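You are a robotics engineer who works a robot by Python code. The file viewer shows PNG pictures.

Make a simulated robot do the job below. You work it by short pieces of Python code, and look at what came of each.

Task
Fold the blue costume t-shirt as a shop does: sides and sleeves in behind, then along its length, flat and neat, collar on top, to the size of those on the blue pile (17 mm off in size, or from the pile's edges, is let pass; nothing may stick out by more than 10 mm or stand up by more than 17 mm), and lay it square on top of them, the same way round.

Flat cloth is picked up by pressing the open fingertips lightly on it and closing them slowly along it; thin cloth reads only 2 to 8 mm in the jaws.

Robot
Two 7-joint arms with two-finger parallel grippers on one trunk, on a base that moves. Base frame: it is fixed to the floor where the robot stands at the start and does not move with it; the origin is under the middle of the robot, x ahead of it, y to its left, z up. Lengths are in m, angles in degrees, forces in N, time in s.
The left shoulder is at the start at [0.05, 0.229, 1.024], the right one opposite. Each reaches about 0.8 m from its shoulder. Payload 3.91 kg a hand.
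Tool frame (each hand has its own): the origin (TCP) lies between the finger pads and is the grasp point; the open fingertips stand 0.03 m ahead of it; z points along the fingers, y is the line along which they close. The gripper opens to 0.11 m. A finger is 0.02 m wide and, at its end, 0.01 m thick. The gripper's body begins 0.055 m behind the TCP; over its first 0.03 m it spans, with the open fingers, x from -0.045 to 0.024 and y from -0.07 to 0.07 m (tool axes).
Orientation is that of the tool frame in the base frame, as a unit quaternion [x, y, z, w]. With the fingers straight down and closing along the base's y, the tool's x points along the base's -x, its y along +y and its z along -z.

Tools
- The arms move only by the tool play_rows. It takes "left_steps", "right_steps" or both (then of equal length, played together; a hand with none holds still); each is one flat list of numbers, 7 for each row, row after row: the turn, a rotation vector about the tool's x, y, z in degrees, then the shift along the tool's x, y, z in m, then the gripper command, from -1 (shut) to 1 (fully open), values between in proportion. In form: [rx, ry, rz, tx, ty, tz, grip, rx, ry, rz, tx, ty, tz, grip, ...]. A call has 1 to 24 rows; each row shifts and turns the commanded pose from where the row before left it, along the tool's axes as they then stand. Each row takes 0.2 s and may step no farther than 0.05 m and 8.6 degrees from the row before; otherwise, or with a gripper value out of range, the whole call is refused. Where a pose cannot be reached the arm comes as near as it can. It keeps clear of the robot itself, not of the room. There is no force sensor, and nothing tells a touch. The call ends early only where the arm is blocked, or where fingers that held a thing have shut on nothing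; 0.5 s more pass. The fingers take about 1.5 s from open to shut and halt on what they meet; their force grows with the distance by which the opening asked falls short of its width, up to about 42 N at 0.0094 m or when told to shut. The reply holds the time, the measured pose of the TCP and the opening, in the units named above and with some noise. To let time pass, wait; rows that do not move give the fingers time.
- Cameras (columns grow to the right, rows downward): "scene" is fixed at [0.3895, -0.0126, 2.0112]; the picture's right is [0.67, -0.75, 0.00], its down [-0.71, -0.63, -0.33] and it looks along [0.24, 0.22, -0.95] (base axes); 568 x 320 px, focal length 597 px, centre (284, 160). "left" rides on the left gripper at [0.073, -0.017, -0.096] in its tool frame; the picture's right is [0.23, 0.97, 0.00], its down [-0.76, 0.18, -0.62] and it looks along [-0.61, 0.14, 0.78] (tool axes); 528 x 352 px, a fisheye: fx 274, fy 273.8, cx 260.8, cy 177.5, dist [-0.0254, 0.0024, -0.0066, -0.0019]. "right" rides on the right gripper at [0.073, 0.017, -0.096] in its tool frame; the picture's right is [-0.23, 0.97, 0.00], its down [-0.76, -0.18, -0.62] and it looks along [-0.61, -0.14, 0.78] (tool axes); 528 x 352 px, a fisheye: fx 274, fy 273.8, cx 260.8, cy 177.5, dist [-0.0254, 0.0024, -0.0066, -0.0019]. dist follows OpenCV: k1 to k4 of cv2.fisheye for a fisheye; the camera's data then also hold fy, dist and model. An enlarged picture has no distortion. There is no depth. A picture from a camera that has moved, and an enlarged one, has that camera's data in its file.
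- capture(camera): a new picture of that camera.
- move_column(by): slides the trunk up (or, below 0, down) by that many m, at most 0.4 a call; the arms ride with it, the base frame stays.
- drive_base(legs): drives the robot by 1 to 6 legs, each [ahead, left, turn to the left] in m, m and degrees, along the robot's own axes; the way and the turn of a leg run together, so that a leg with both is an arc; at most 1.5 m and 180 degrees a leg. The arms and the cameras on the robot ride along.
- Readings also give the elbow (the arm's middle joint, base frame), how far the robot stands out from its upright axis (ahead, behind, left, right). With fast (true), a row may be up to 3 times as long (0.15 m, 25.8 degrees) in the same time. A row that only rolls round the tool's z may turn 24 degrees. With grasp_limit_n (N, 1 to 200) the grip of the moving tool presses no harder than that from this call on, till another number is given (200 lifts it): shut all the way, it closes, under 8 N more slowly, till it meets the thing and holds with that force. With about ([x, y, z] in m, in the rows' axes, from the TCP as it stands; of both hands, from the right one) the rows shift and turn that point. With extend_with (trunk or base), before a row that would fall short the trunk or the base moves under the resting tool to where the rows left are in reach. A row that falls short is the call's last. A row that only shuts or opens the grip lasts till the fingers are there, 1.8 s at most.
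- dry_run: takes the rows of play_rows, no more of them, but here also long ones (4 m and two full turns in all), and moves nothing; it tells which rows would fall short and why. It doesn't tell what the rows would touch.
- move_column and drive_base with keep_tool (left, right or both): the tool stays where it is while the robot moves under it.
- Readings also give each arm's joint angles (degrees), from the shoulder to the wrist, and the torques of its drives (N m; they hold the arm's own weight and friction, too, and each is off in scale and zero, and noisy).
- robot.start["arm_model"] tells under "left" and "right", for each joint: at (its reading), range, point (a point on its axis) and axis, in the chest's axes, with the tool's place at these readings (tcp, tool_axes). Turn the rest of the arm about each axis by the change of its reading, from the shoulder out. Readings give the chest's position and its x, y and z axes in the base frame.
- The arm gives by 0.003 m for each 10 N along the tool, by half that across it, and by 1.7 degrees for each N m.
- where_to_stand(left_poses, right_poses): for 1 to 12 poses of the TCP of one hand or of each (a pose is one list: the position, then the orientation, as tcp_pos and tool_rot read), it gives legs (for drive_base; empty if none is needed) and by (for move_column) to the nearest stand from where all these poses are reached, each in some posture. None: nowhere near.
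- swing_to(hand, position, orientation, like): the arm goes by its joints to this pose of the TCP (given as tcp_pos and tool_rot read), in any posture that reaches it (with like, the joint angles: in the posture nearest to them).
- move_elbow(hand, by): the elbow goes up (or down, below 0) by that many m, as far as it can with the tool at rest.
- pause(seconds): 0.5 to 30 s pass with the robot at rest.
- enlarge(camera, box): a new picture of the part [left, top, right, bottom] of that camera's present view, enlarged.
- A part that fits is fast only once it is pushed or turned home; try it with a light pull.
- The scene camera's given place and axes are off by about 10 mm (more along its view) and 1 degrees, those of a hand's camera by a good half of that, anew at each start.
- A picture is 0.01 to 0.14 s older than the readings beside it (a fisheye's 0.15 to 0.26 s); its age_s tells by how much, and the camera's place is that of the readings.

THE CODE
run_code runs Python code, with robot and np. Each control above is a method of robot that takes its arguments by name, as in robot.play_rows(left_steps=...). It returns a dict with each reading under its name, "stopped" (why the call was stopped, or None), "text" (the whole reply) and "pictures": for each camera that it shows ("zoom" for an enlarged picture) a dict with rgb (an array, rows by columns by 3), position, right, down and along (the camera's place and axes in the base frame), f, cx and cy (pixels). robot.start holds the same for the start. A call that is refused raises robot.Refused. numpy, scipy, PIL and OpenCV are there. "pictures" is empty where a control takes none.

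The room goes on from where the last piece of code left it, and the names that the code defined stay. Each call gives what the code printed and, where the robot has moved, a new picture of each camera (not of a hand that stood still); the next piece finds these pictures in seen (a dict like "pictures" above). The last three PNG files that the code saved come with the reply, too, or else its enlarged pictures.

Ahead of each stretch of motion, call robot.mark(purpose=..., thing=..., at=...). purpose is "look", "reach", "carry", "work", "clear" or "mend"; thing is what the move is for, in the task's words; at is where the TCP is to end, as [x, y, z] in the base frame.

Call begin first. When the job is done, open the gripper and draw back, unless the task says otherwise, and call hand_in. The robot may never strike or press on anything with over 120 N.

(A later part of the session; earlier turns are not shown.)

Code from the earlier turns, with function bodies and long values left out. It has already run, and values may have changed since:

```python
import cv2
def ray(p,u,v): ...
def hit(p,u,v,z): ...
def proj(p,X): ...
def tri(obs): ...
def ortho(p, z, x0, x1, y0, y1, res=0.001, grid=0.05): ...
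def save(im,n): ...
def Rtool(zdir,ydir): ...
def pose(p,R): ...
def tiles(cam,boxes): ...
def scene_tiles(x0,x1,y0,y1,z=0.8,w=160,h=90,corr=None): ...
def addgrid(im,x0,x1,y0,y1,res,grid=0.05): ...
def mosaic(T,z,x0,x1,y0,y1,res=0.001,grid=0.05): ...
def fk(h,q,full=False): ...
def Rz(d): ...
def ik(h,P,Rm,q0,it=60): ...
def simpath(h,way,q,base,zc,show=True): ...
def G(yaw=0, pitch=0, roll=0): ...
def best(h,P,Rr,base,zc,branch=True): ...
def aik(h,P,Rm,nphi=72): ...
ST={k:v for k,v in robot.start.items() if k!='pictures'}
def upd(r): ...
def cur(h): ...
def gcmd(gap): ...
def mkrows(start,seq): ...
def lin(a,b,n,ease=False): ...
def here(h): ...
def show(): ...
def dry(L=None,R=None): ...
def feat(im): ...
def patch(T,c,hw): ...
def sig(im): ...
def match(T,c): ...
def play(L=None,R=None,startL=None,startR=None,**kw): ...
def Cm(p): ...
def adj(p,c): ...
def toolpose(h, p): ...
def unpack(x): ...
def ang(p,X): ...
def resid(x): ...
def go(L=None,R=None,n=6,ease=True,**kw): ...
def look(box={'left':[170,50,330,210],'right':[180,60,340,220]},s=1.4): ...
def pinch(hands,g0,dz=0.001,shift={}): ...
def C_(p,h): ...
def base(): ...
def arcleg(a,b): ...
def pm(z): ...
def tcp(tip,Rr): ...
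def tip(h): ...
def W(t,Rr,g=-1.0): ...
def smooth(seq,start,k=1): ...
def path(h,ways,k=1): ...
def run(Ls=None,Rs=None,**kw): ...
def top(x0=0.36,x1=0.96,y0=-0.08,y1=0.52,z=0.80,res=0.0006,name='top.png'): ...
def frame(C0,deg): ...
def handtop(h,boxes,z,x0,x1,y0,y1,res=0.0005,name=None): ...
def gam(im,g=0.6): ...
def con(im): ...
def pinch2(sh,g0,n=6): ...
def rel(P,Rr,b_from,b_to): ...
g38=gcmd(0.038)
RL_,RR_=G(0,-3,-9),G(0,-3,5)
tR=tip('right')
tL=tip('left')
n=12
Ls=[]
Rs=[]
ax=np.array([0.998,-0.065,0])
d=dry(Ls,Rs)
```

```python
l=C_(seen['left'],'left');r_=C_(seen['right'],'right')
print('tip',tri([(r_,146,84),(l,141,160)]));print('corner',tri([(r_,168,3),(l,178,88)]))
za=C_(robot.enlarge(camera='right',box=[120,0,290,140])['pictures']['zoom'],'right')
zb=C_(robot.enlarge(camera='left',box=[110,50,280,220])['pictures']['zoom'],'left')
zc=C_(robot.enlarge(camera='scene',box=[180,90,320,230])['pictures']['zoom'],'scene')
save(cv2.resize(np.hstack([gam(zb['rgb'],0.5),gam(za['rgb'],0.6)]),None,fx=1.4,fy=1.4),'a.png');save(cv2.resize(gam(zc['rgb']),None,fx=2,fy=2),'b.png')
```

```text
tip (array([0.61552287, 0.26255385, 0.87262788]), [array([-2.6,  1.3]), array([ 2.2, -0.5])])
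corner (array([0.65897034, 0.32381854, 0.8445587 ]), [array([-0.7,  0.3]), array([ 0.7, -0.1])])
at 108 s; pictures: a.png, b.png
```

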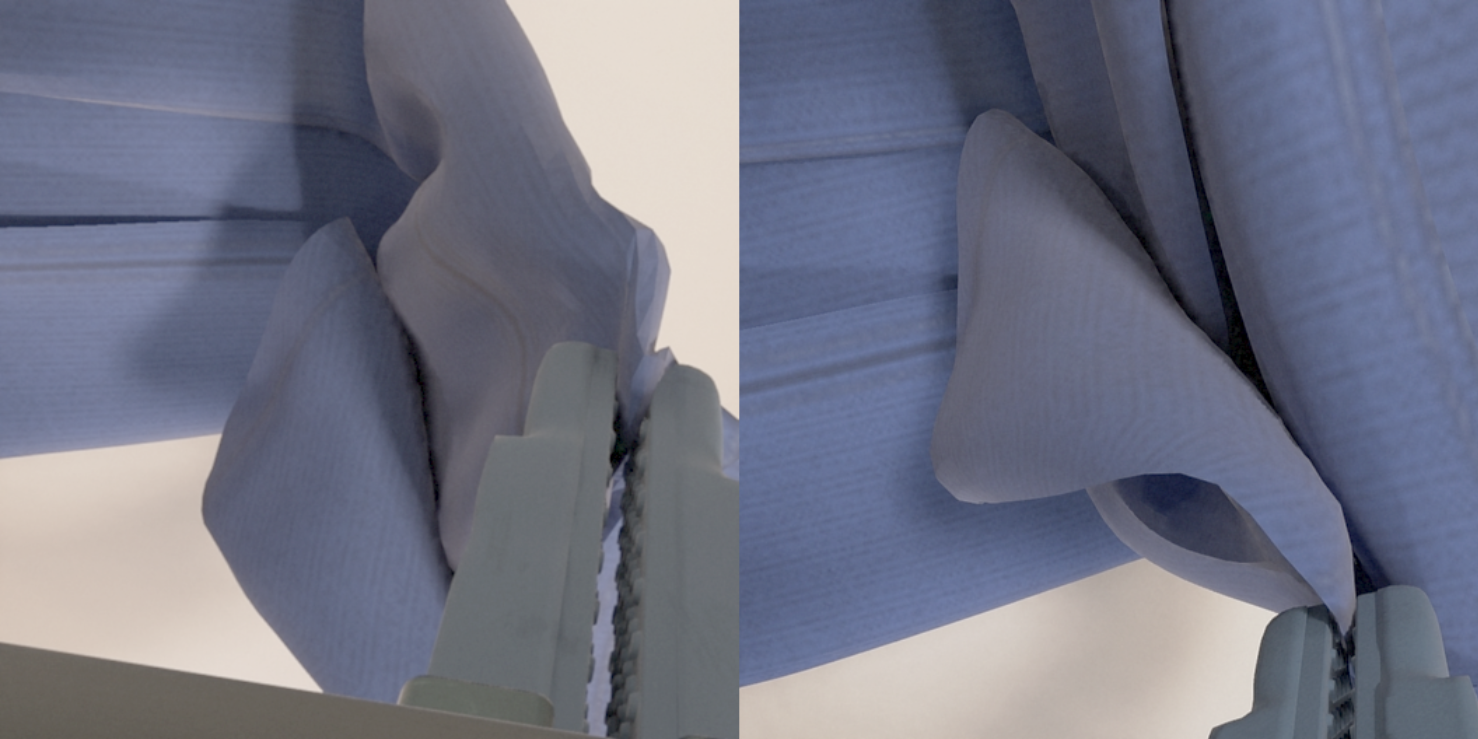

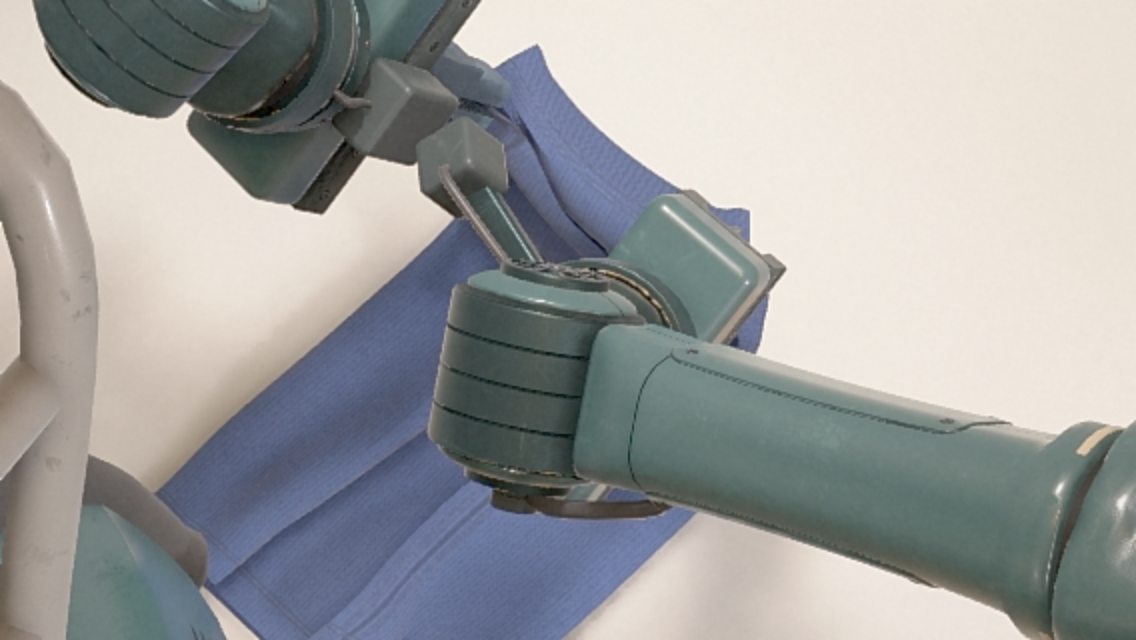

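```python
n=9;Ls=[];Rs=[]
for i in range(1,n+1):
    u=i/n;u=0.6*u+0.4*(0.5-0.5*np.cos(np.pi*u));a=np.radians(90-69*u)
    dv=-ax*0.18*(1-np.cos(a))+[0,0,0.172*np.sin(a)]
    Rs.append(W(tR+dv,G(-1.5,27-15*u,5)));Ls.append(W(tL+dv+[0,0.002,0.001],G(-1.5,27-15*u,-9)))
d=dry(Ls,Rs)
robot.mark(purpose='mend',thing='blue t-shirt (let the sleeve fall flat)',at=[0.823,0.22,0.898])
if 'every row' in d['text']: r=run(Ls,Rs)
look({'left':[0,0,330,260],'right':[0,0,330,260]});T=top(0.40,0.96,0.12,0.48,0.802,0.0005)
```

```text
every row is in reach
left at [0.8329 0.3632 0.8945] err mm [-0.4 -1.  -0. ] deg [-0.1 -0.2 -0.2] gap 0.0034 tq [18.02, 0.83, 6.75, -0.18, -0.04, 0.35, 0.03]
right at [0.823  0.22   0.8971] err mm [-0.1 -0.4 -0.5] deg [ 0.1 -0.  -0.1] gap 0.0023 tq [9.92, 0.67, 3.25, -0.21, -0.17, -0.22, -0.17]
at 110 s; pictures: scene, right, left, look.png, top.png
```

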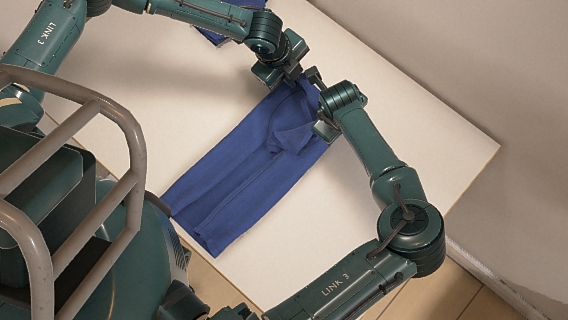

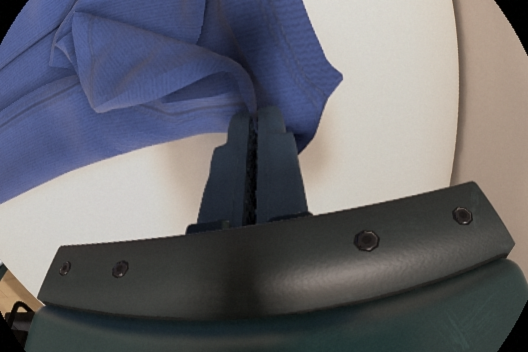

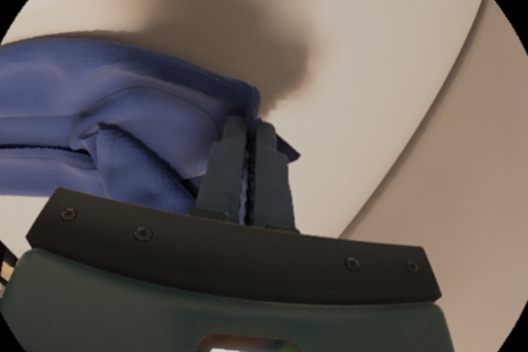

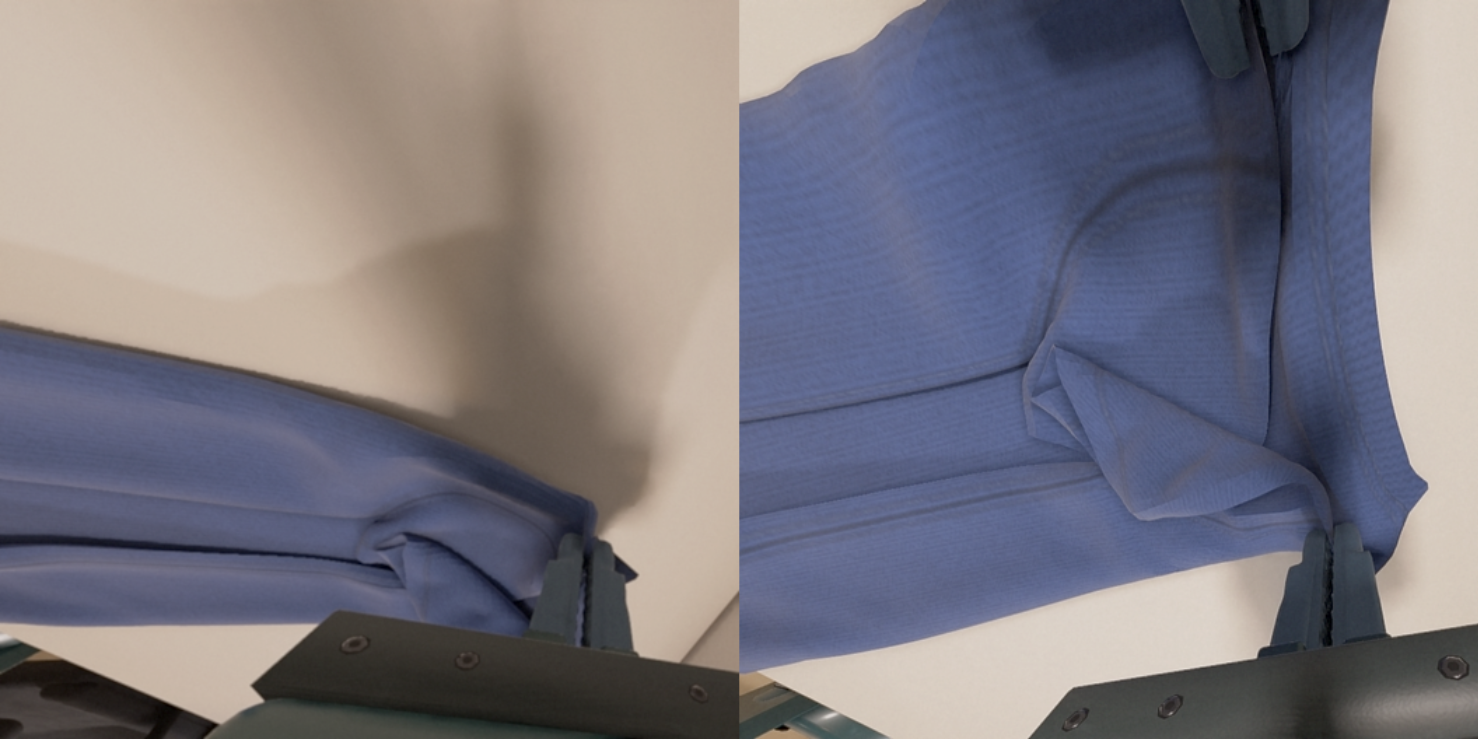

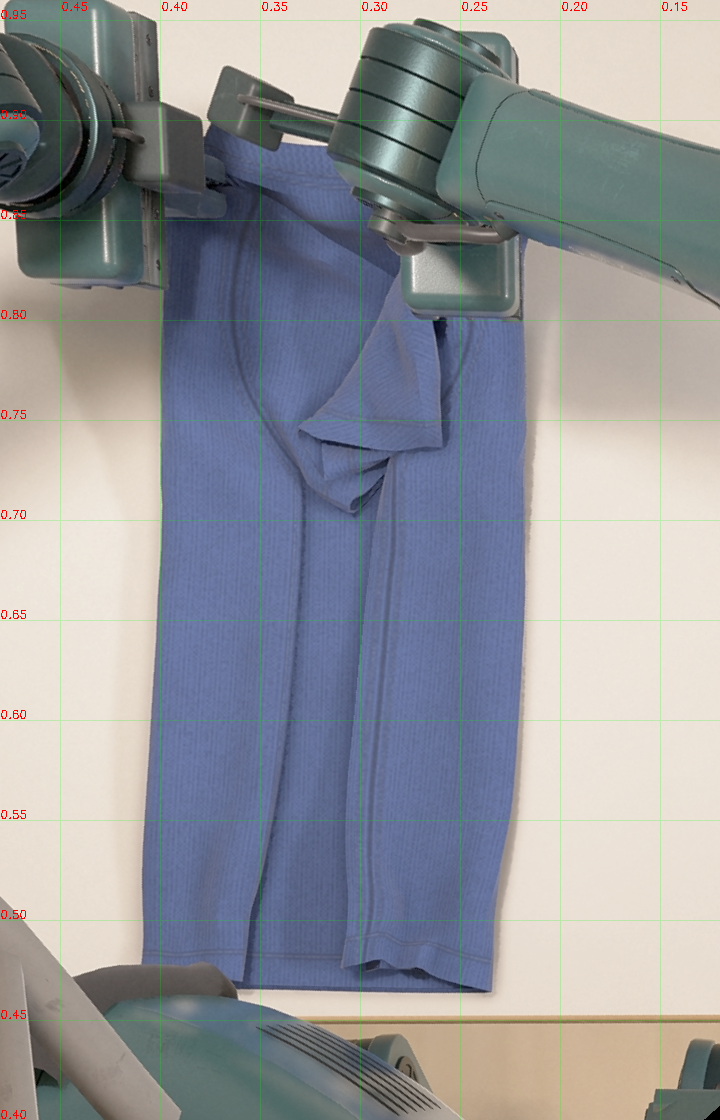

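```python
za=C_(robot.enlarge(camera='right',box=[30,0,190,140])['pictures']['zoom'],'right')
zb=C_(robot.enlarge(camera='left',box=[50,80,210,220])['pictures']['zoom'],'left')
zc=C_(robot.enlarge(camera='scene',box=[250,105,340,165])['pictures']['zoom'],'scene')
save(cv2.resize(np.hstack([gam(zb['rgb'],0.5),gam(za['rgb'],0.7)]),None,fx=1.5,fy=1.5),'a.png');save(cv2.resize(gam(zc['rgb']),None,fx=2,fy=2),'b.png')
```

```text
at 110 s; pictures: a.png, b.png
```

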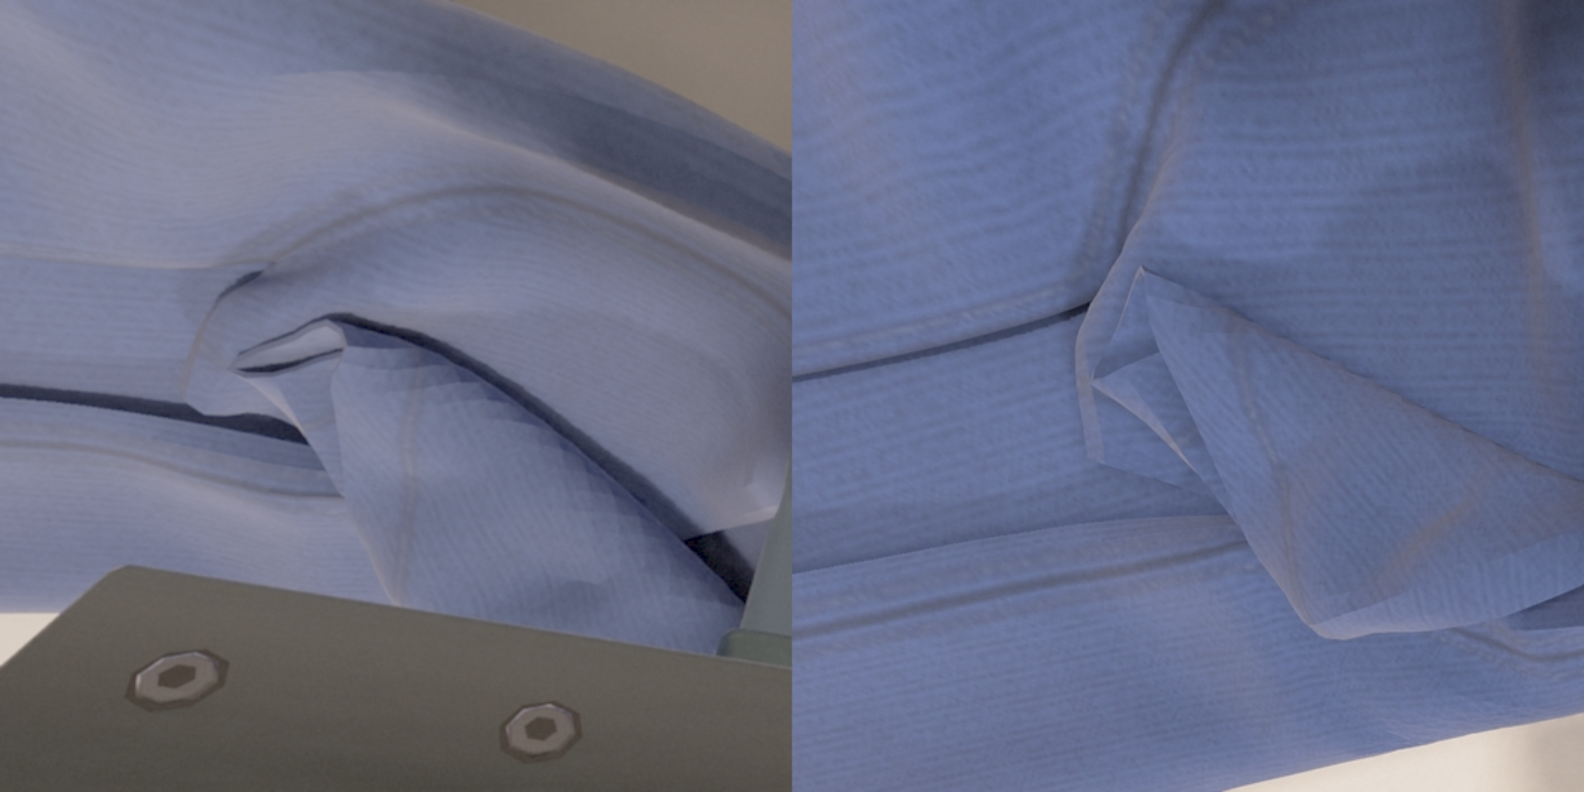

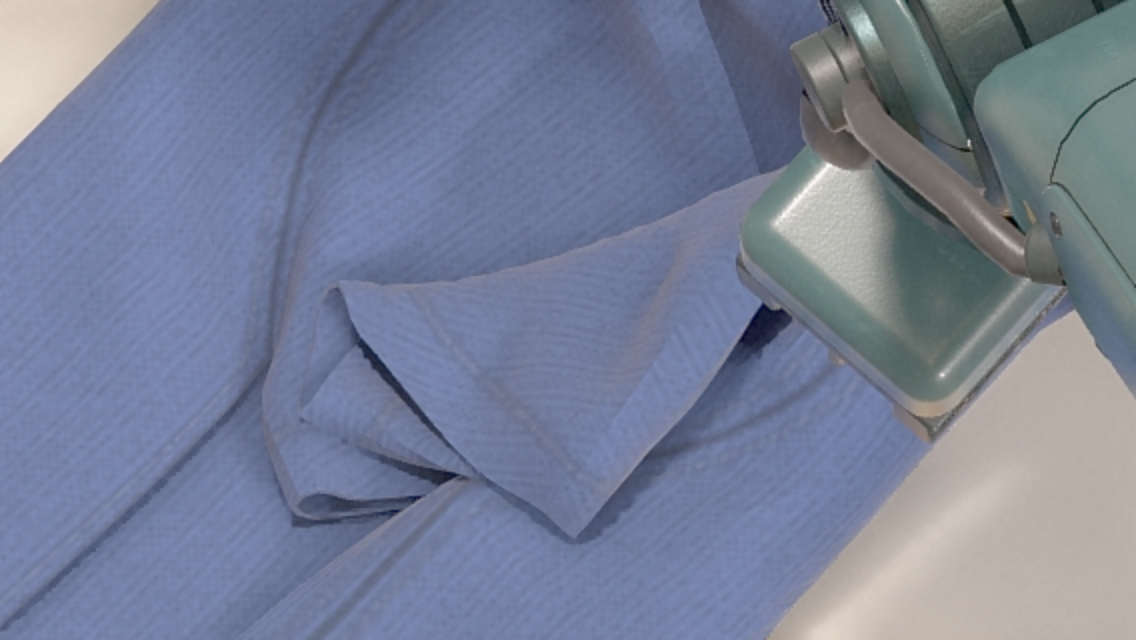

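```python
def t3(n,l=None,r=None,s=None):
    o=[]
    if l: o.append((zb,l[0]/1.5,l[1]/1.5))
    if r: o.append((za,(r[0]-792)/1.5,r[1]/1.5))
    if s: o.append((zc,s[0]/2,s[1]/2))
    X,e=tri(o);print(n,X.round(4),e)
t3('fold apex',(335,317),(1142,268),(338,284))
t3('cuff2 low corner',(230,371),(1092,383),(301,416))
t3('cuff1 corner',(190,408),(1095,460),(297,510))
t3('underarm1',(270,266),None,(272,352))
t3('tip2',None,(1330,637),(577,538))
t3('underarm2',(345,497),(1245,541),(468,478))
```

```text
fold apex [0.7391 0.3272 0.8175] [array([14.7,  5.1]), array([-6.4, -3.7]), array([-5.6,  3.4])]
cuff2 low corner [0.7155 0.3133 0.8164] [array([9.2, 0.2]), array([-7.9, -1.6]), array([-0.9,  1.5])]
cuff1 corner [0.7025 0.3012 0.8128] [array([ 6.1, -3.7]), array([-8.8,  1.2]), array([ 2. , -0.3])]
underarm1 [0.724  0.3306 0.8064] [array([5.5, 3. ]), array([-3.6,  0.6])]
tip2 [0.7325 0.2533 0.8211] [array([-3.6, -2.6]), array([3.3, 1.1])]
underarm2 [0.7265 0.2788 0.8192] [array([6.5, 1.6]), array([-5. , -2.9]), array([-0.9,  2.8])]
at 110 s; pictures: none, as the robot has not moved
```

```python
def arcpt(deg): a=np.radians(deg);return -ax*0.178*(1-np.cos(a))+np.array([0,0,0.168*np.sin(a)])
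Rs=path('right',[(W(tR+arcpt(31),G(-1.5,52,5)),6)],0);Ls=path('left',[(W(tL+arcpt(31)+[0,0.002,0.001],G(-1.5,52,-9)),6)],0)
d=dry(Ls,Rs)
robot.mark(purpose='work',thing='blue t-shirt (fold along its length)',at=[0.79,0.22,0.912])
if 'every row' in d['text']:
    r=run(Ls,Rs)
    r=upd(robot.drive_base(legs=[arcleg(base(),(0.08,0.285,-1))],keep_tool='both'));CMD={};print(base(),tip('left'),tip('right'));show()
```

```text
every row is in reach
left at [0.8024 0.3661 0.9085] err mm [-0.3  0.6 -0.2] deg [-0.   0.1  0. ] gap 0.0034 tq [14.52, 0.58, 6.91, 0.72, -0.38, -0.17, -0.11]
right at [0.7921 0.2216 0.9111] err mm [-0.3 -0.2 -0.6] deg [0.1 0.1 0. ] gap 0.0023 tq [8.28, 0.97, 3.38, 0.14, -0.76, 0.38, -0.19]
[ 0.078      0.2852    -1.3122376] [0.8237027  0.35572661 0.890488  ] [0.81358246 0.22002127 0.89285613]
left [0.8005, 0.3612, 0.9087] [0.667, 0.599, 0.253, 0.364] gap 0.0034 q [80.3, 11.4, -117.2, 50.3, 41.1, -23.8, -7.8] tq [20.35, 0.5, 4.89, -1.36, -0.12, 0.24, -0.1] elb [0.4361, 0.5501, 1.1629]
right [0.79, 0.2181, 0.9113] [0.632, 0.639, 0.333, 0.286] gap 0.0023 q [84.1, 2.1, -127.9, 48.1, -135.0, 29.5, 2.7] tq [11.45, 0.18, 1.89, -1.93, -0.5, -0.08, -0.18] elb [0.4309, 0.053, 1.1791]
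base [0.08, 0.2865, -1.2] chest [0.078, 0.2852, 1.2231] out [0.76, 0.3, 0.35, 0.3] t 116.6
at 117 s; pictures: scene, right, left
```

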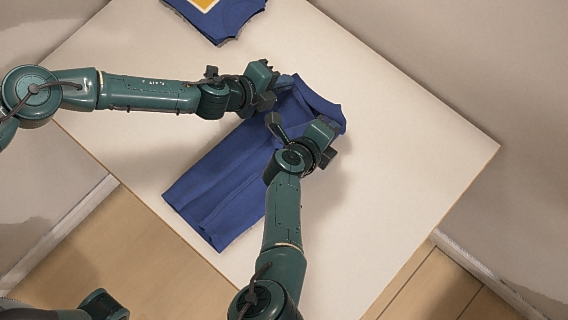

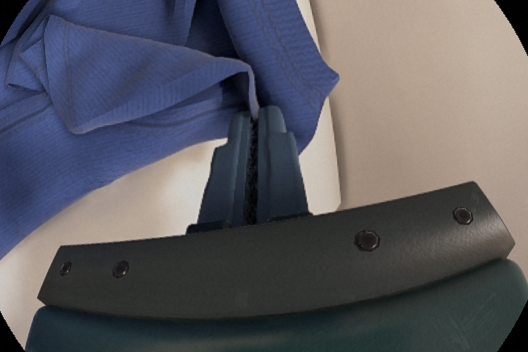

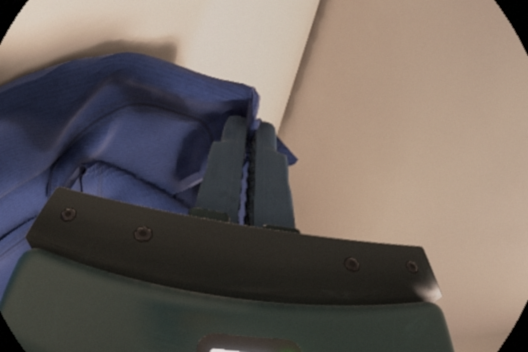

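```python
T=top(0.40,0.96,0.12,0.48,0.802,0.0005)
```

```text
at 117 s; pictures: top.png
```

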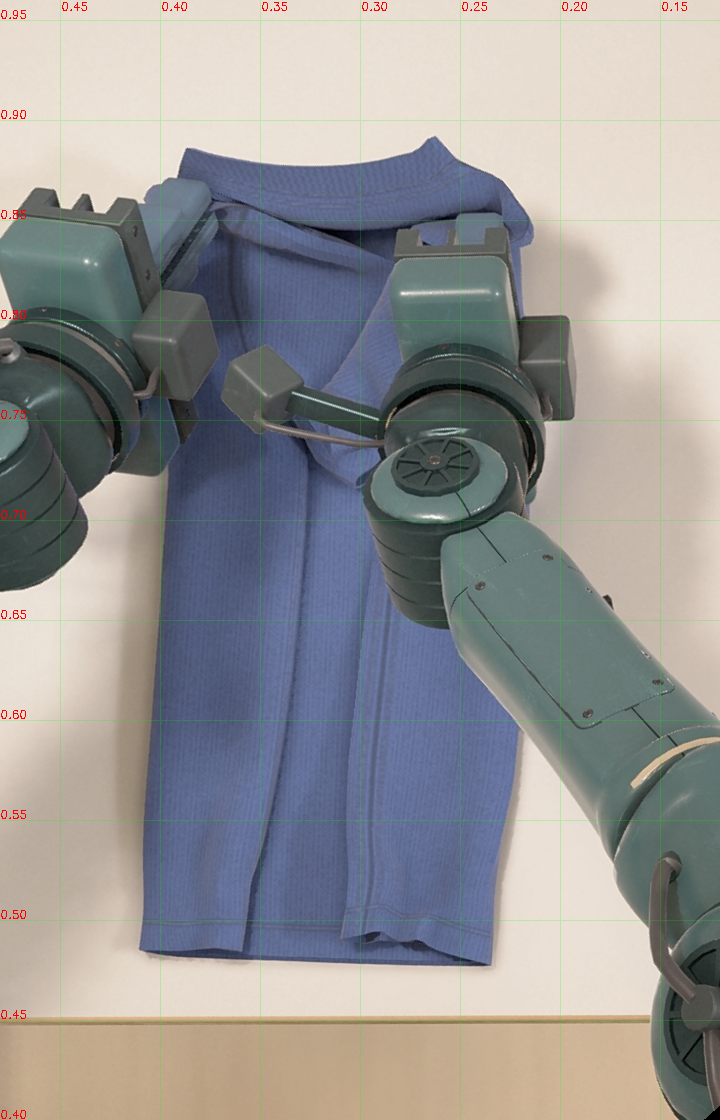

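```python
tR2=tip('right');tL2=tip('left');eR=np.array([0.503,0.246,0.828]);eL=np.array([0.510,0.381,0.826])
prof=[(0.04,0.905),(0.12,0.93),(0.22,0.951),(0.34,0.964),(0.46,0.963),(0.57,0.945),(0.67,0.922),(0.77,0.896),(0.86,0.871),(0.93,0.85),(0.98,0.835),(1.0,0.828)]
Rs=[];Ls=[]
for u,z in prof:
    pr=tR2+(eR-tR2)*u;pl=tL2+(eL-tL2)*u;pr[2]=z;pl[2]=z-0.002
    pt=52-10*np.sin(np.pi*u)+6*u
    Rs.append(W(pr,G(-1.5,pt,5)));Ls.append(W(pl,G(-1.5,pt,-9)))
d=dry(Ls,Rs)
robot.mark(purpose='work',thing='blue t-shirt (fold along its length)',at=[0.478,0.244,0.844])
if 'every row' in d['text']: r=run(Ls,Rs)
show();T=top(0.38,0.80,0.12,0.50,0.812,0.0004);look({'left':[140,0,440,260],'right':[140,0,440,260]})
```

```text
right hand would fall short: row 11 (row 11: joint 3, 5 at its end (1 is at the shoulder); short by 0.012 m and 1.0 degrees; another posture of the arm reaches the last pose; with extend_with the robot looks for a place from which the rows are in reach)
left [0.8005, 0.3612, 0.9087] [0.667, 0.599, 0.253, 0.364] gap 0.0034 q [80.3, 11.4, -117.2, 50.3, 41.1, -23.8, -7.8] tq [20.35, 0.5, 4.89, -1.36, -0.12, 0.24, -0.1] elb [0.4361, 0.5501, 1.1629]
right [0.79, 0.2181, 0.9113] [0.632, 0.639, 0.333, 0.286] gap 0.0023 q [84.1, 2.1, -127.9, 48.1, -135.0, 29.5, 2.7] tq [11.45, 0.18, 1.89, -1.93, -0.5, -0.08, -0.18] elb [0.4309, 0.053, 1.1791]
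base [0.08, 0.2865, -1.2] chest [0.078, 0.2852, 1.2231] out [0.76, 0.3, 0.35, 0.3] t 116.6
at 117 s; pictures: scene, top.png, look.png
```

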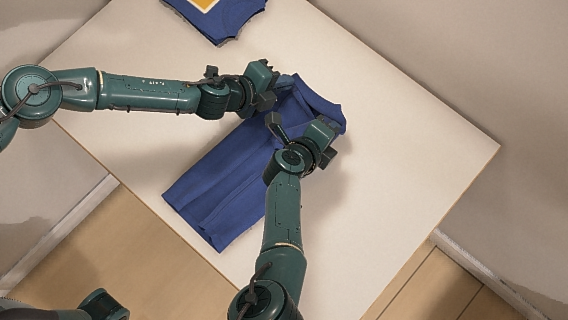

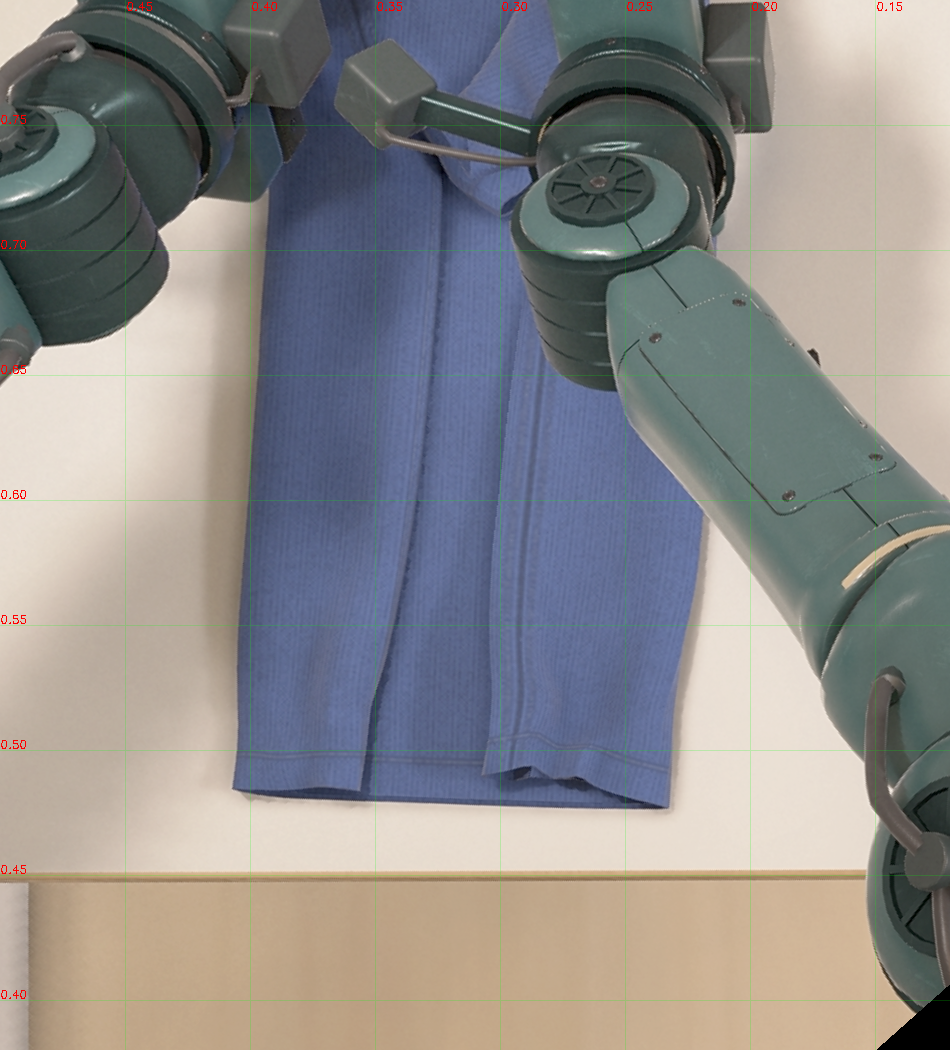

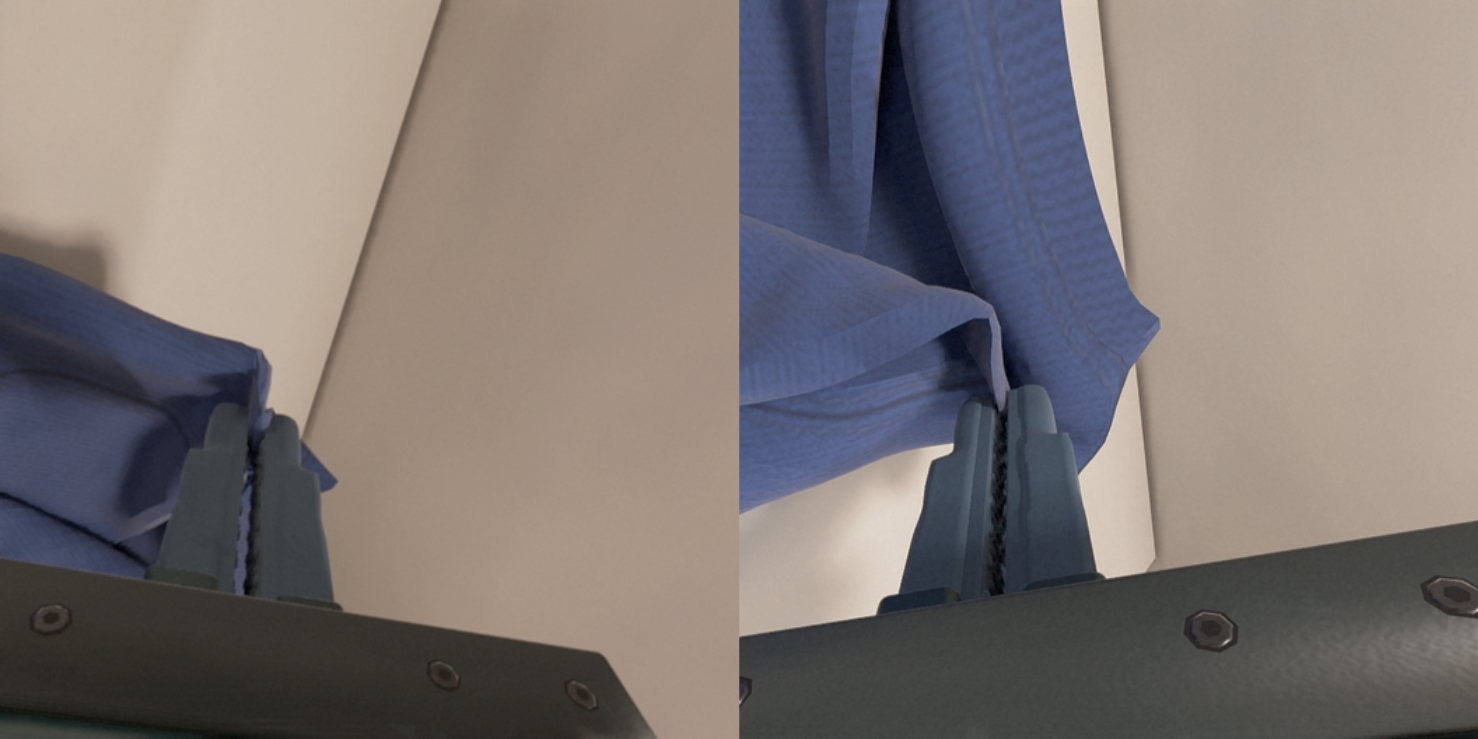

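```python
def foldrows(pe,rr):
    Rs=[];Ls=[]
    for u,z in prof:
        pr=tR2+(eR-tR2)*u;pl=tL2+(eL-tL2)*u;pr[2]=z;pl[2]=z-0.002
        pt=52-8*np.sin(np.pi*u)+(pe-52)*u
        Rs.append(W(pr,G(-1.5,pt,5+(rr-5)*u)));Ls.append(W(pl,G(-1.5,pt,-9)))
    return Ls,Rs
for pe,rr in((52,5),(48,5),(44,5),(50,0)):
    print(pe,rr,end=' ');dry(*foldrows(pe,rr))
def opts(h,P,Rr,b,zc,k=6):
    B=Rz(b[2]);o=np.array([b[0],b[1],zc]);r=aik(h,B.inv().apply(np.array(P)-o),(B.inv()*Rr).as_matrix(),36)
    if r is None: print('none');return
    q,el,mg,Wr=r;el=B.apply(el)+o
    for i in np.where(mg>3)[0]: print('   ',q[i].round(),el[i].round(2),round(mg[i]))
for zc in(1.22,1.05):
  for ro in(0,-20):
    Rr=G(0,75,ro);print(zc,ro);opts('right',tcp([0.445,0.25,0.805],Rr),Rr,(0.0,0.33,0),zc)
```

```text
52 5 every row is in reach
48 5 every row is in reach
44 5 every row is in reach
50 0 every row is in reach
1.22 0
    [-22. -11. -18.  98. -86. -16. 163.] [-0.05  0.16  0.93] 9
    [-24. -18. -12.  98. -92.  -9. 163.] [-0.05  0.2   0.94] 5
    [  65.   10. -140.   98.  -15. -100. -131.] [0.32 0.06 1.08] 7
    [  59.   16. -132.   98.  -22.  -97. -138.] [0.3  0.03 1.05] 15
    [  53.   20. -124.   98.  -29.  -94. -145.] [0.28 0.01 1.03] 21
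    [  46.   24. -115.   98.  -36.  -90. -152.] [ 0.25 -0.01  1.01] 20
    [  39.   27. -105.   98.  -42.  -85. -158.] [ 0.22 -0.02  0.99] 14
    [  30.   28.  -94.   98.  -48.  -79. -163.] [ 0.19 -0.03  0.97] 9
    [  22.   28.  -83.   98.  -53.  -73. -168.] [ 0.16 -0.03  0.96] 4
    [-16.   3. -31.  98. -78. -32. 168.] [-0.02  0.1   0.92] 4
    [-20.  -4. -24.  98. -82. -24. 166.] [-0.04  0.13  0.92] 6
    [-22. -11. -18.  98.  94.  16. -17.] [-0.05  0.16  0.93] 12
    [-24. -18. -12.  98.  88.   9. -17.] [-0.05  0.2   0.94] 5
    [  59.   16. -132.   98.  158.   97.   42.] [0.3  0.03 1.05] 6
    [  53.   20. -124.   98.  151.   94.   35.] [0.28 0.01 1.03] 13
    [  46.   24. -115.   98.  144.   90.   28.] [ 0.25 -0.01  1.01] 20
    [  39.   27. -105.   98.  138.   85.   22.] [ 0.22 -0.02  0.99] 26
    [ 30.  28. -94.  98. 132.  79.  17.] [ 0.19 -0.03  0.97] 32
    [ 22.  28. -83.  98. 127.  73.  12.] [ 0.16 -0.03  0.96] 37
    [ 14.  26. -73.  98. 122.  67.   7.] [ 0.12 -0.02  0.94] 42
    [  6.  23. -63.  98. 118.  60.   3.] [ 0.09 -0.01  0.93] 46
    [ -1.  19. -54.  98. 114.  54.  -1.] [0.06 0.01 0.92] 42
    [ -7.  15. -46.  98. 110.  46.  -5.] [0.03 0.04 0.92] 38
    [-12.   9. -38.  98. 106.  39.  -8.] [0.   0.06 0.92] 32
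    [-16.   3. -31.  98. 102.  32. -12.] [-0.02  0.1   0.92] 26
    [-20.  -4. -24.  98.  98.  24. -14.] [-0.04  0.13  0.92] 19
1.22 -20
    [  66.   -5. -142.   88.   15. -109. -124.] [0.33 0.14 1.08] 5
    [  62.    0. -135.   88.    5. -111. -132.] [0.32 0.11 1.06] 4
    [  57.    5. -128.   88.   -4. -111. -139.] [0.3  0.09 1.04] 4
    [  51.    8. -120.   88.  -14. -110. -147.] [0.28 0.07 1.02] 5
    [  45.   11. -111.   88.  -23. -107. -154.] [0.26 0.06 1.  ] 8
    [  38.   13. -102.   88.  -32. -104. -160.] [0.23 0.05 0.98] 11
    [  31.   14.  -93.   88.  -41. -100. -166.] [0.21 0.04 0.96] 6
    [-17. -18. -23.  88.  75.  42.  -4.] [-0.02  0.21  0.94] 5
    [  45.   11. -111.   88.  157.  107.   26.] [0.26 0.06 1.  ] 7
    [  38.   13. -102.   88.  148.  104.   20.] [0.23 0.05 0.98] 11
    [ 31.  14. -93.  88. 139. 100.  14.] [0.21 0.04 0.96] 15
    [ 24.  14. -84.  88. 132.  95.   9.] [0.18 0.04 0.94] 20
    [ 17.  13. -75.  88. 124.  89.   5.] [0.14 0.05 0.93] 26
    [ 11.  11. -67.  88. 117.  83.   1.] [0.11 0.06 0.92] 32
    [  4.   8. -58.  88. 111.  77.  -2.] [0.08 0.08 0.91] 31
    [ -1.   4. -51.  88. 104.  70.  -4.] [0.06 0.1  0.91] 27
    [ -6.  -1. -43.  88.  98.  63.  -5.] [0.03 0.12 0.91] 22
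    [-10.  -6. -36.  88.  91.  56.  -6.] [0.01 0.15 0.92] 17
    [-14. -12. -29.  88.  83.  49.  -6.] [-0.01  0.18  0.92] 11
1.05 0
    [-19.  -9. -29. 128. -44. -42. 114.] [-0.03  0.16  0.76] 14
    [-24. -17. -25. 128. -39. -36. 103.] [-0.05  0.2   0.77] 6
    [  98.    6. -142.  128.   10. -107. -124.] [0.36 0.08 1.08] 5
    [  92.   12. -137.  128.    3. -108. -134.] [0.36 0.05 1.05] 7
    [  85.   19. -130.  128.   -4. -107. -143.] [0.35 0.02 1.01] 8
    [  78.   24. -123.  128.  -11. -106. -153.] [ 0.33 -0.01  0.98] 9
    [  69.   28. -115.  128.  -17. -104. -162.] [ 0.31 -0.03  0.94] 10
    [ 28.  31. -75. 128. -37. -87. 166.] [ 0.19 -0.04  0.81] 6
    [ 19.  28. -65. 128. -41. -81. 159.] [ 0.15 -0.03  0.79] 13
    [ 10.  24. -57. 128. -43. -75. 152.] [ 0.11 -0.01  0.77] 16
    [  3.  18. -50. 128. -45. -69. 145.] [0.08 0.02 0.75] 16
    [ -4.  12. -43. 128. -46. -62. 138.] [0.04 0.05 0.74] 16
    [-10.   6. -38. 128. -47. -56. 131.] [0.01 0.08 0.74] 16
    [-15.  -2. -33. 128. -46. -49. 123.] [-0.01  0.12  0.75] 16
    [-19.  -9. -29. 128. 136.  42. -66.] [-0.03  0.16  0.76] 14
    [-24. -17. -25. 128. 141.  36. -77.] [-0.05  0.2   0.77] 6
    [  60.   31. -105.  128.  157.  101.    9.] [ 0.28 -0.04  0.91] 7
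    [ 49.  33. -95. 128. 151.  97.   1.] [ 0.25 -0.05  0.87] 13
    [ 39.  33. -85. 128. 147.  92.  -7.] [ 0.22 -0.05  0.84] 16
    [ 28.  31. -75. 128. 143.  87. -14.] [ 0.19 -0.04  0.81] 16
    [ 19.  28. -65. 128. 139.  81. -21.] [ 0.15 -0.03  0.79] 16
    [ 10.  24. -57. 128. 137.  75. -28.] [ 0.11 -0.01  0.77] 16
    [  3.  18. -50. 128. 135.  69. -35.] [0.08 0.02 0.75] 16
    [ -4.  12. -43. 128. 134.  62. -42.] [0.04 0.05 0.74] 16
    [-10.   6. -38. 128. 133.  56. -49.] [0.01 0.08 0.74] 16
    [-15.  -2. -33. 128. 134.  49. -57.] [-0.01  0.12  0.75] 16
1.05 -20
    [-16. -17. -36. 117. -79. -56. 136.] [-0.01  0.2   0.76] 6
    [ 106.  -16. -143.  117.   49. -105. -109.] [0.34 0.2  1.12] 4
    [ 100.  -10. -139.  117.   42. -111. -116.] [0.35 0.17 1.09] 4
    [  32.   16.  -77.  117.  -44. -109.  163.] [0.21 0.03 0.79] 6
    [  23.   14.  -70.  117.  -51. -103.  157.] [0.18 0.05 0.77] 12
    [ 16.  10. -63. 117. -57. -96. 152.] [0.14 0.06 0.76] 19
    [  8.   6. -56. 117. -62. -89. 148.] [0.11 0.08 0.74] 24
    [  2.   1. -50. 117. -67. -81. 144.] [0.07 0.11 0.74] 24
    [ -5.  -5. -45. 117. -71. -73. 141.] [0.04 0.14 0.74] 18
    [-10. -11. -40. 117. -75. -64. 138.] [0.01 0.17 0.75] 12
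    [-16. -17. -36. 117. 101.  56. -44.] [-0.01  0.2   0.76] 6
    [ 106.  -16. -143.  117. -131.  105.   71.] [0.34 0.2  1.12] 4
    [ 100.  -10. -139.  117. -138.  111.   64.] [0.35 0.17 1.09] 4
    [ 32.  16. -77. 117. 136. 109. -17.] [0.21 0.03 0.79] 6
    [ 23.  14. -70. 117. 129. 103. -23.] [0.18 0.05 0.77] 12
    [ 16.  10. -63. 117. 123.  96. -28.] [0.14 0.06 0.76] 19
    [  8.   6. -56. 117. 118.  89. -32.] [0.11 0.08 0.74] 26
    [  2.   1. -50. 117. 113.  81. -36.] [0.07 0.11 0.74] 24
    [ -5.  -5. -45. 117. 109.  73. -39.] [0.04 0.14 0.74] 18
    [-10. -11. -40. 117. 105.  64. -42.] [0.01 0.17 0.75] 12
at 117 s; pictures: scene
```

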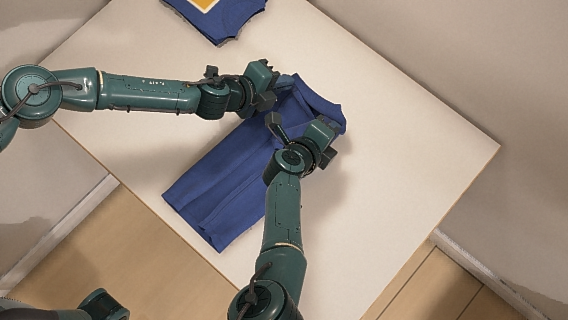

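```python
Ls,Rs=foldrows(50,5)
robot.mark(purpose='work',thing='blue t-shirt (fold along its length)',at=[0.48,0.244,0.847])
r=run(Ls,Rs)
show();T=top(0.38,0.80,0.12,0.50,0.812,0.0004);look({'left':[140,0,440,260],'right':[140,0,440,260]})
```

```text
left at [0.4872 0.3858 0.8459] err mm [-0.2 -0.5  0.9] deg [-0.2  0.2  0.1] gap 0.0034 tq [12.46, 1.52, 5.02, 1.88, -0.28, -0.33, -0.1]
right at [0.4805 0.2434 0.8469] err mm [ 0.5 -0.6 -0.3] deg [-0.1  0.1  0.1] gap 0.0023 tq [6.66, 0.1, 2.31, 1.39, -0.53, 0.53, -0.13]
left [0.4872, 0.3858, 0.8459] [0.67, 0.608, 0.241, 0.351] gap 0.0034 q [69.6, 35.8, -124.6, 118.9, -6.6, -70.6, 29.2] tq [12.46, 1.52, 5.02, 1.88, -0.28, -0.33, -0.1] elb [0.378, 0.6749, 1.121]
right [0.4805, 0.2434, 0.8469] [0.635, 0.646, 0.322, 0.275] gap 0.0023 q [86.5, 2.1, -141.9, 112.0, -163.6, 78.4, 54.4] tq [6.66, 0.1, 2.31, 1.39, -0.53, 0.53, -0.13] elb [0.4318, 0.049, 1.1881]
base [0.0801, 0.2865, -1.2] chest [0.0783, 0.2852, 1.2227] out [0.44, 0.3, 0.47, 0.3] t 119.5
at 120 s; pictures: scene, right, left, top.png, look.png
```

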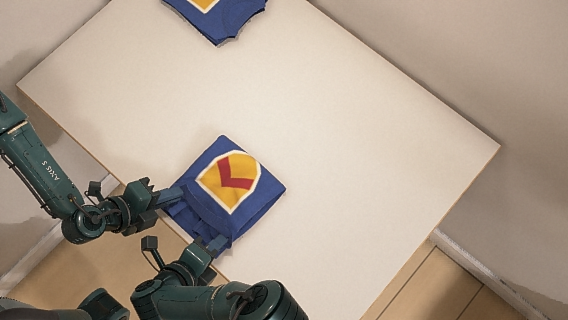

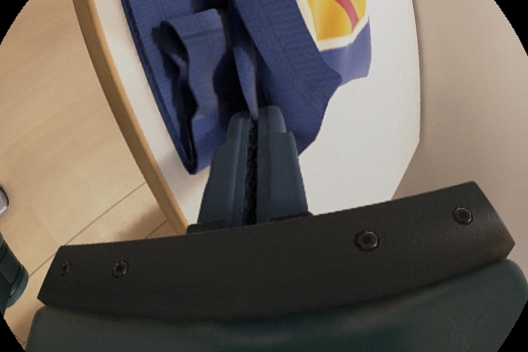

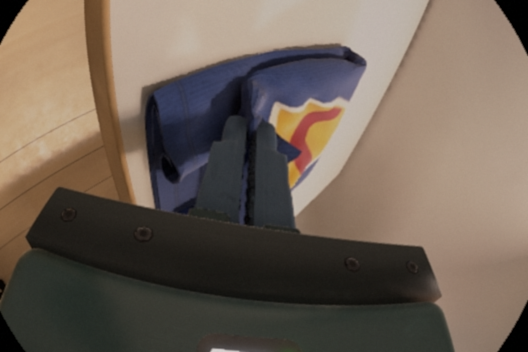

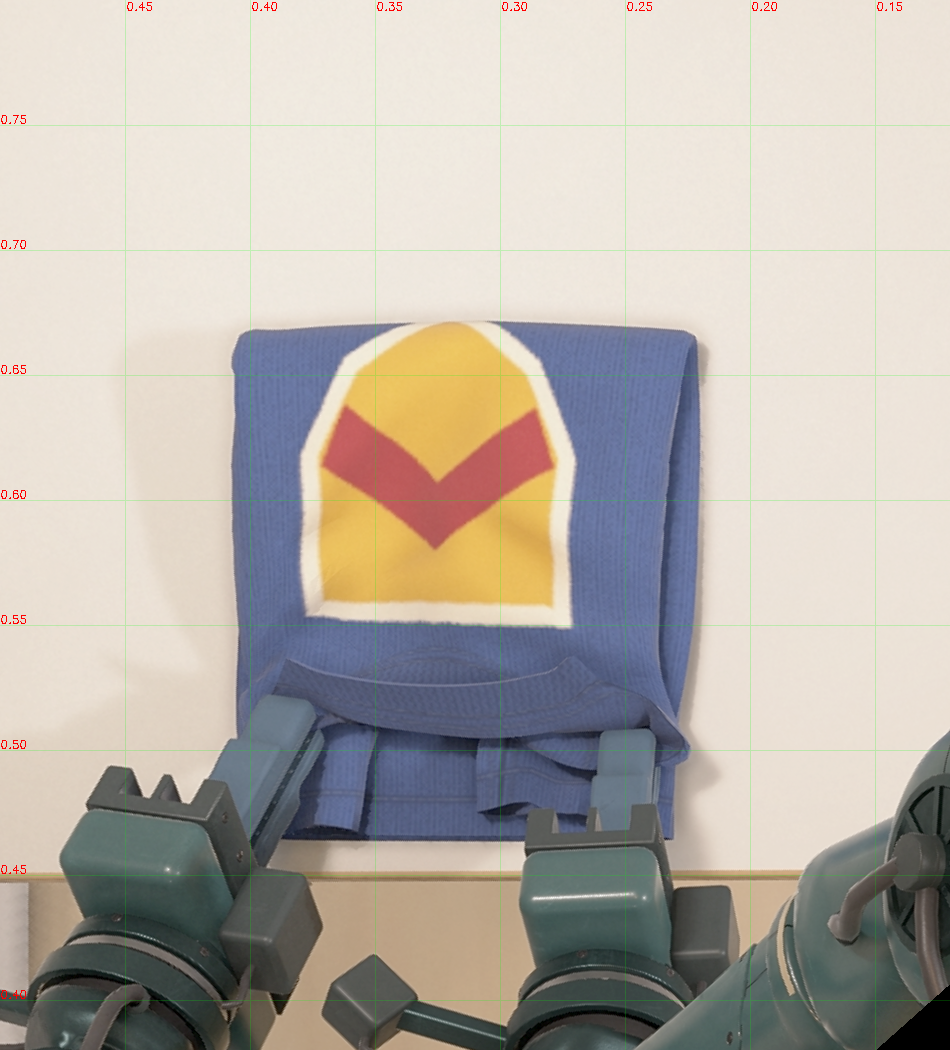

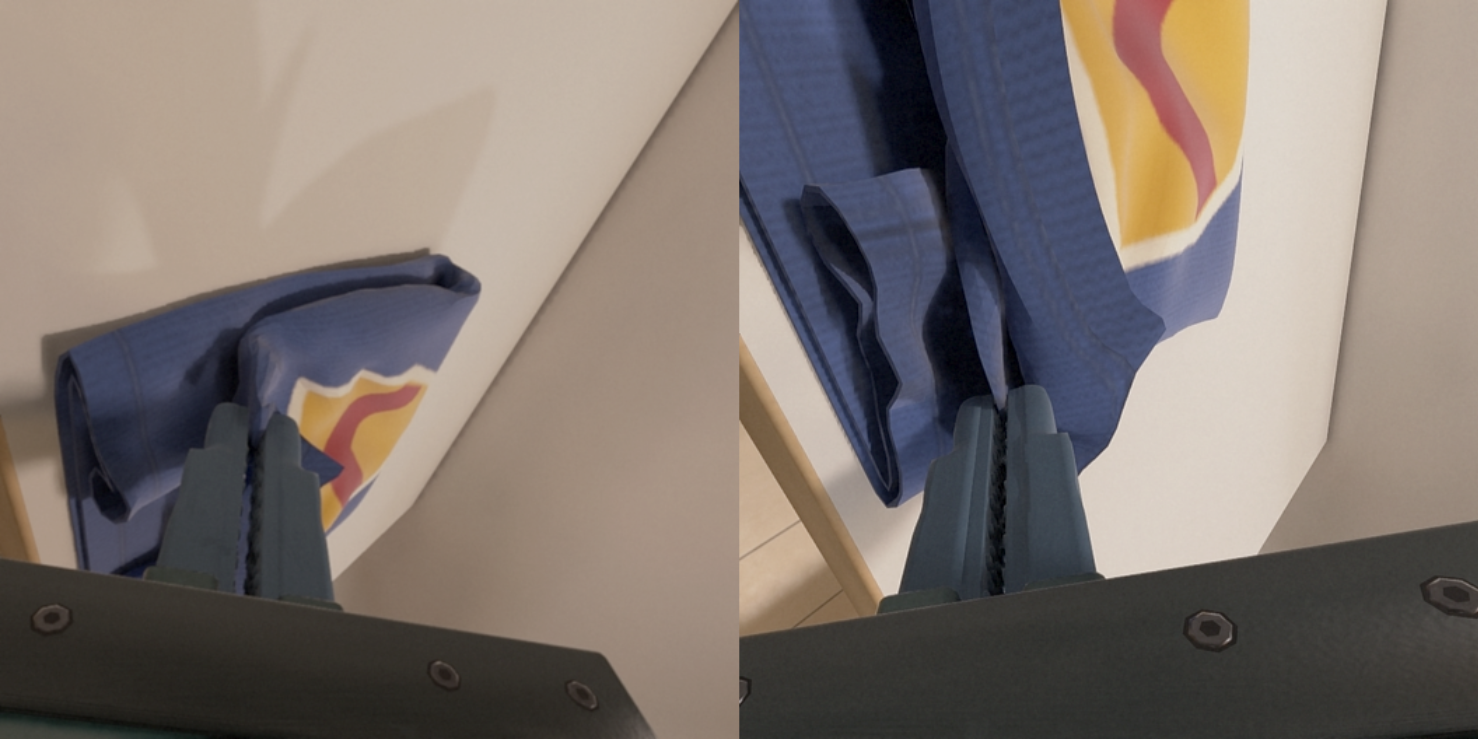

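```python
zb=C_(robot.enlarge(camera='left',box=[235,35,385,215])['pictures']['zoom'],'left')
za=C_(robot.enlarge(camera='right',box=[250,0,390,120])['pictures']['zoom'],'right')
zc=C_(robot.enlarge(camera='scene',box=[150,125,300,255])['pictures']['zoom'],'scene')
save(cv2.resize(np.hstack([gam(zb['rgb'],0.6),gam(za['rgb'],0.7)]),None,fx=1.5,fy=1.5),'a.png');save(cv2.resize(gam(zc['rgb']),None,fx=2,fy=2),'b.png')
```

```text
at 120 s; pictures: a.png, b.png
```

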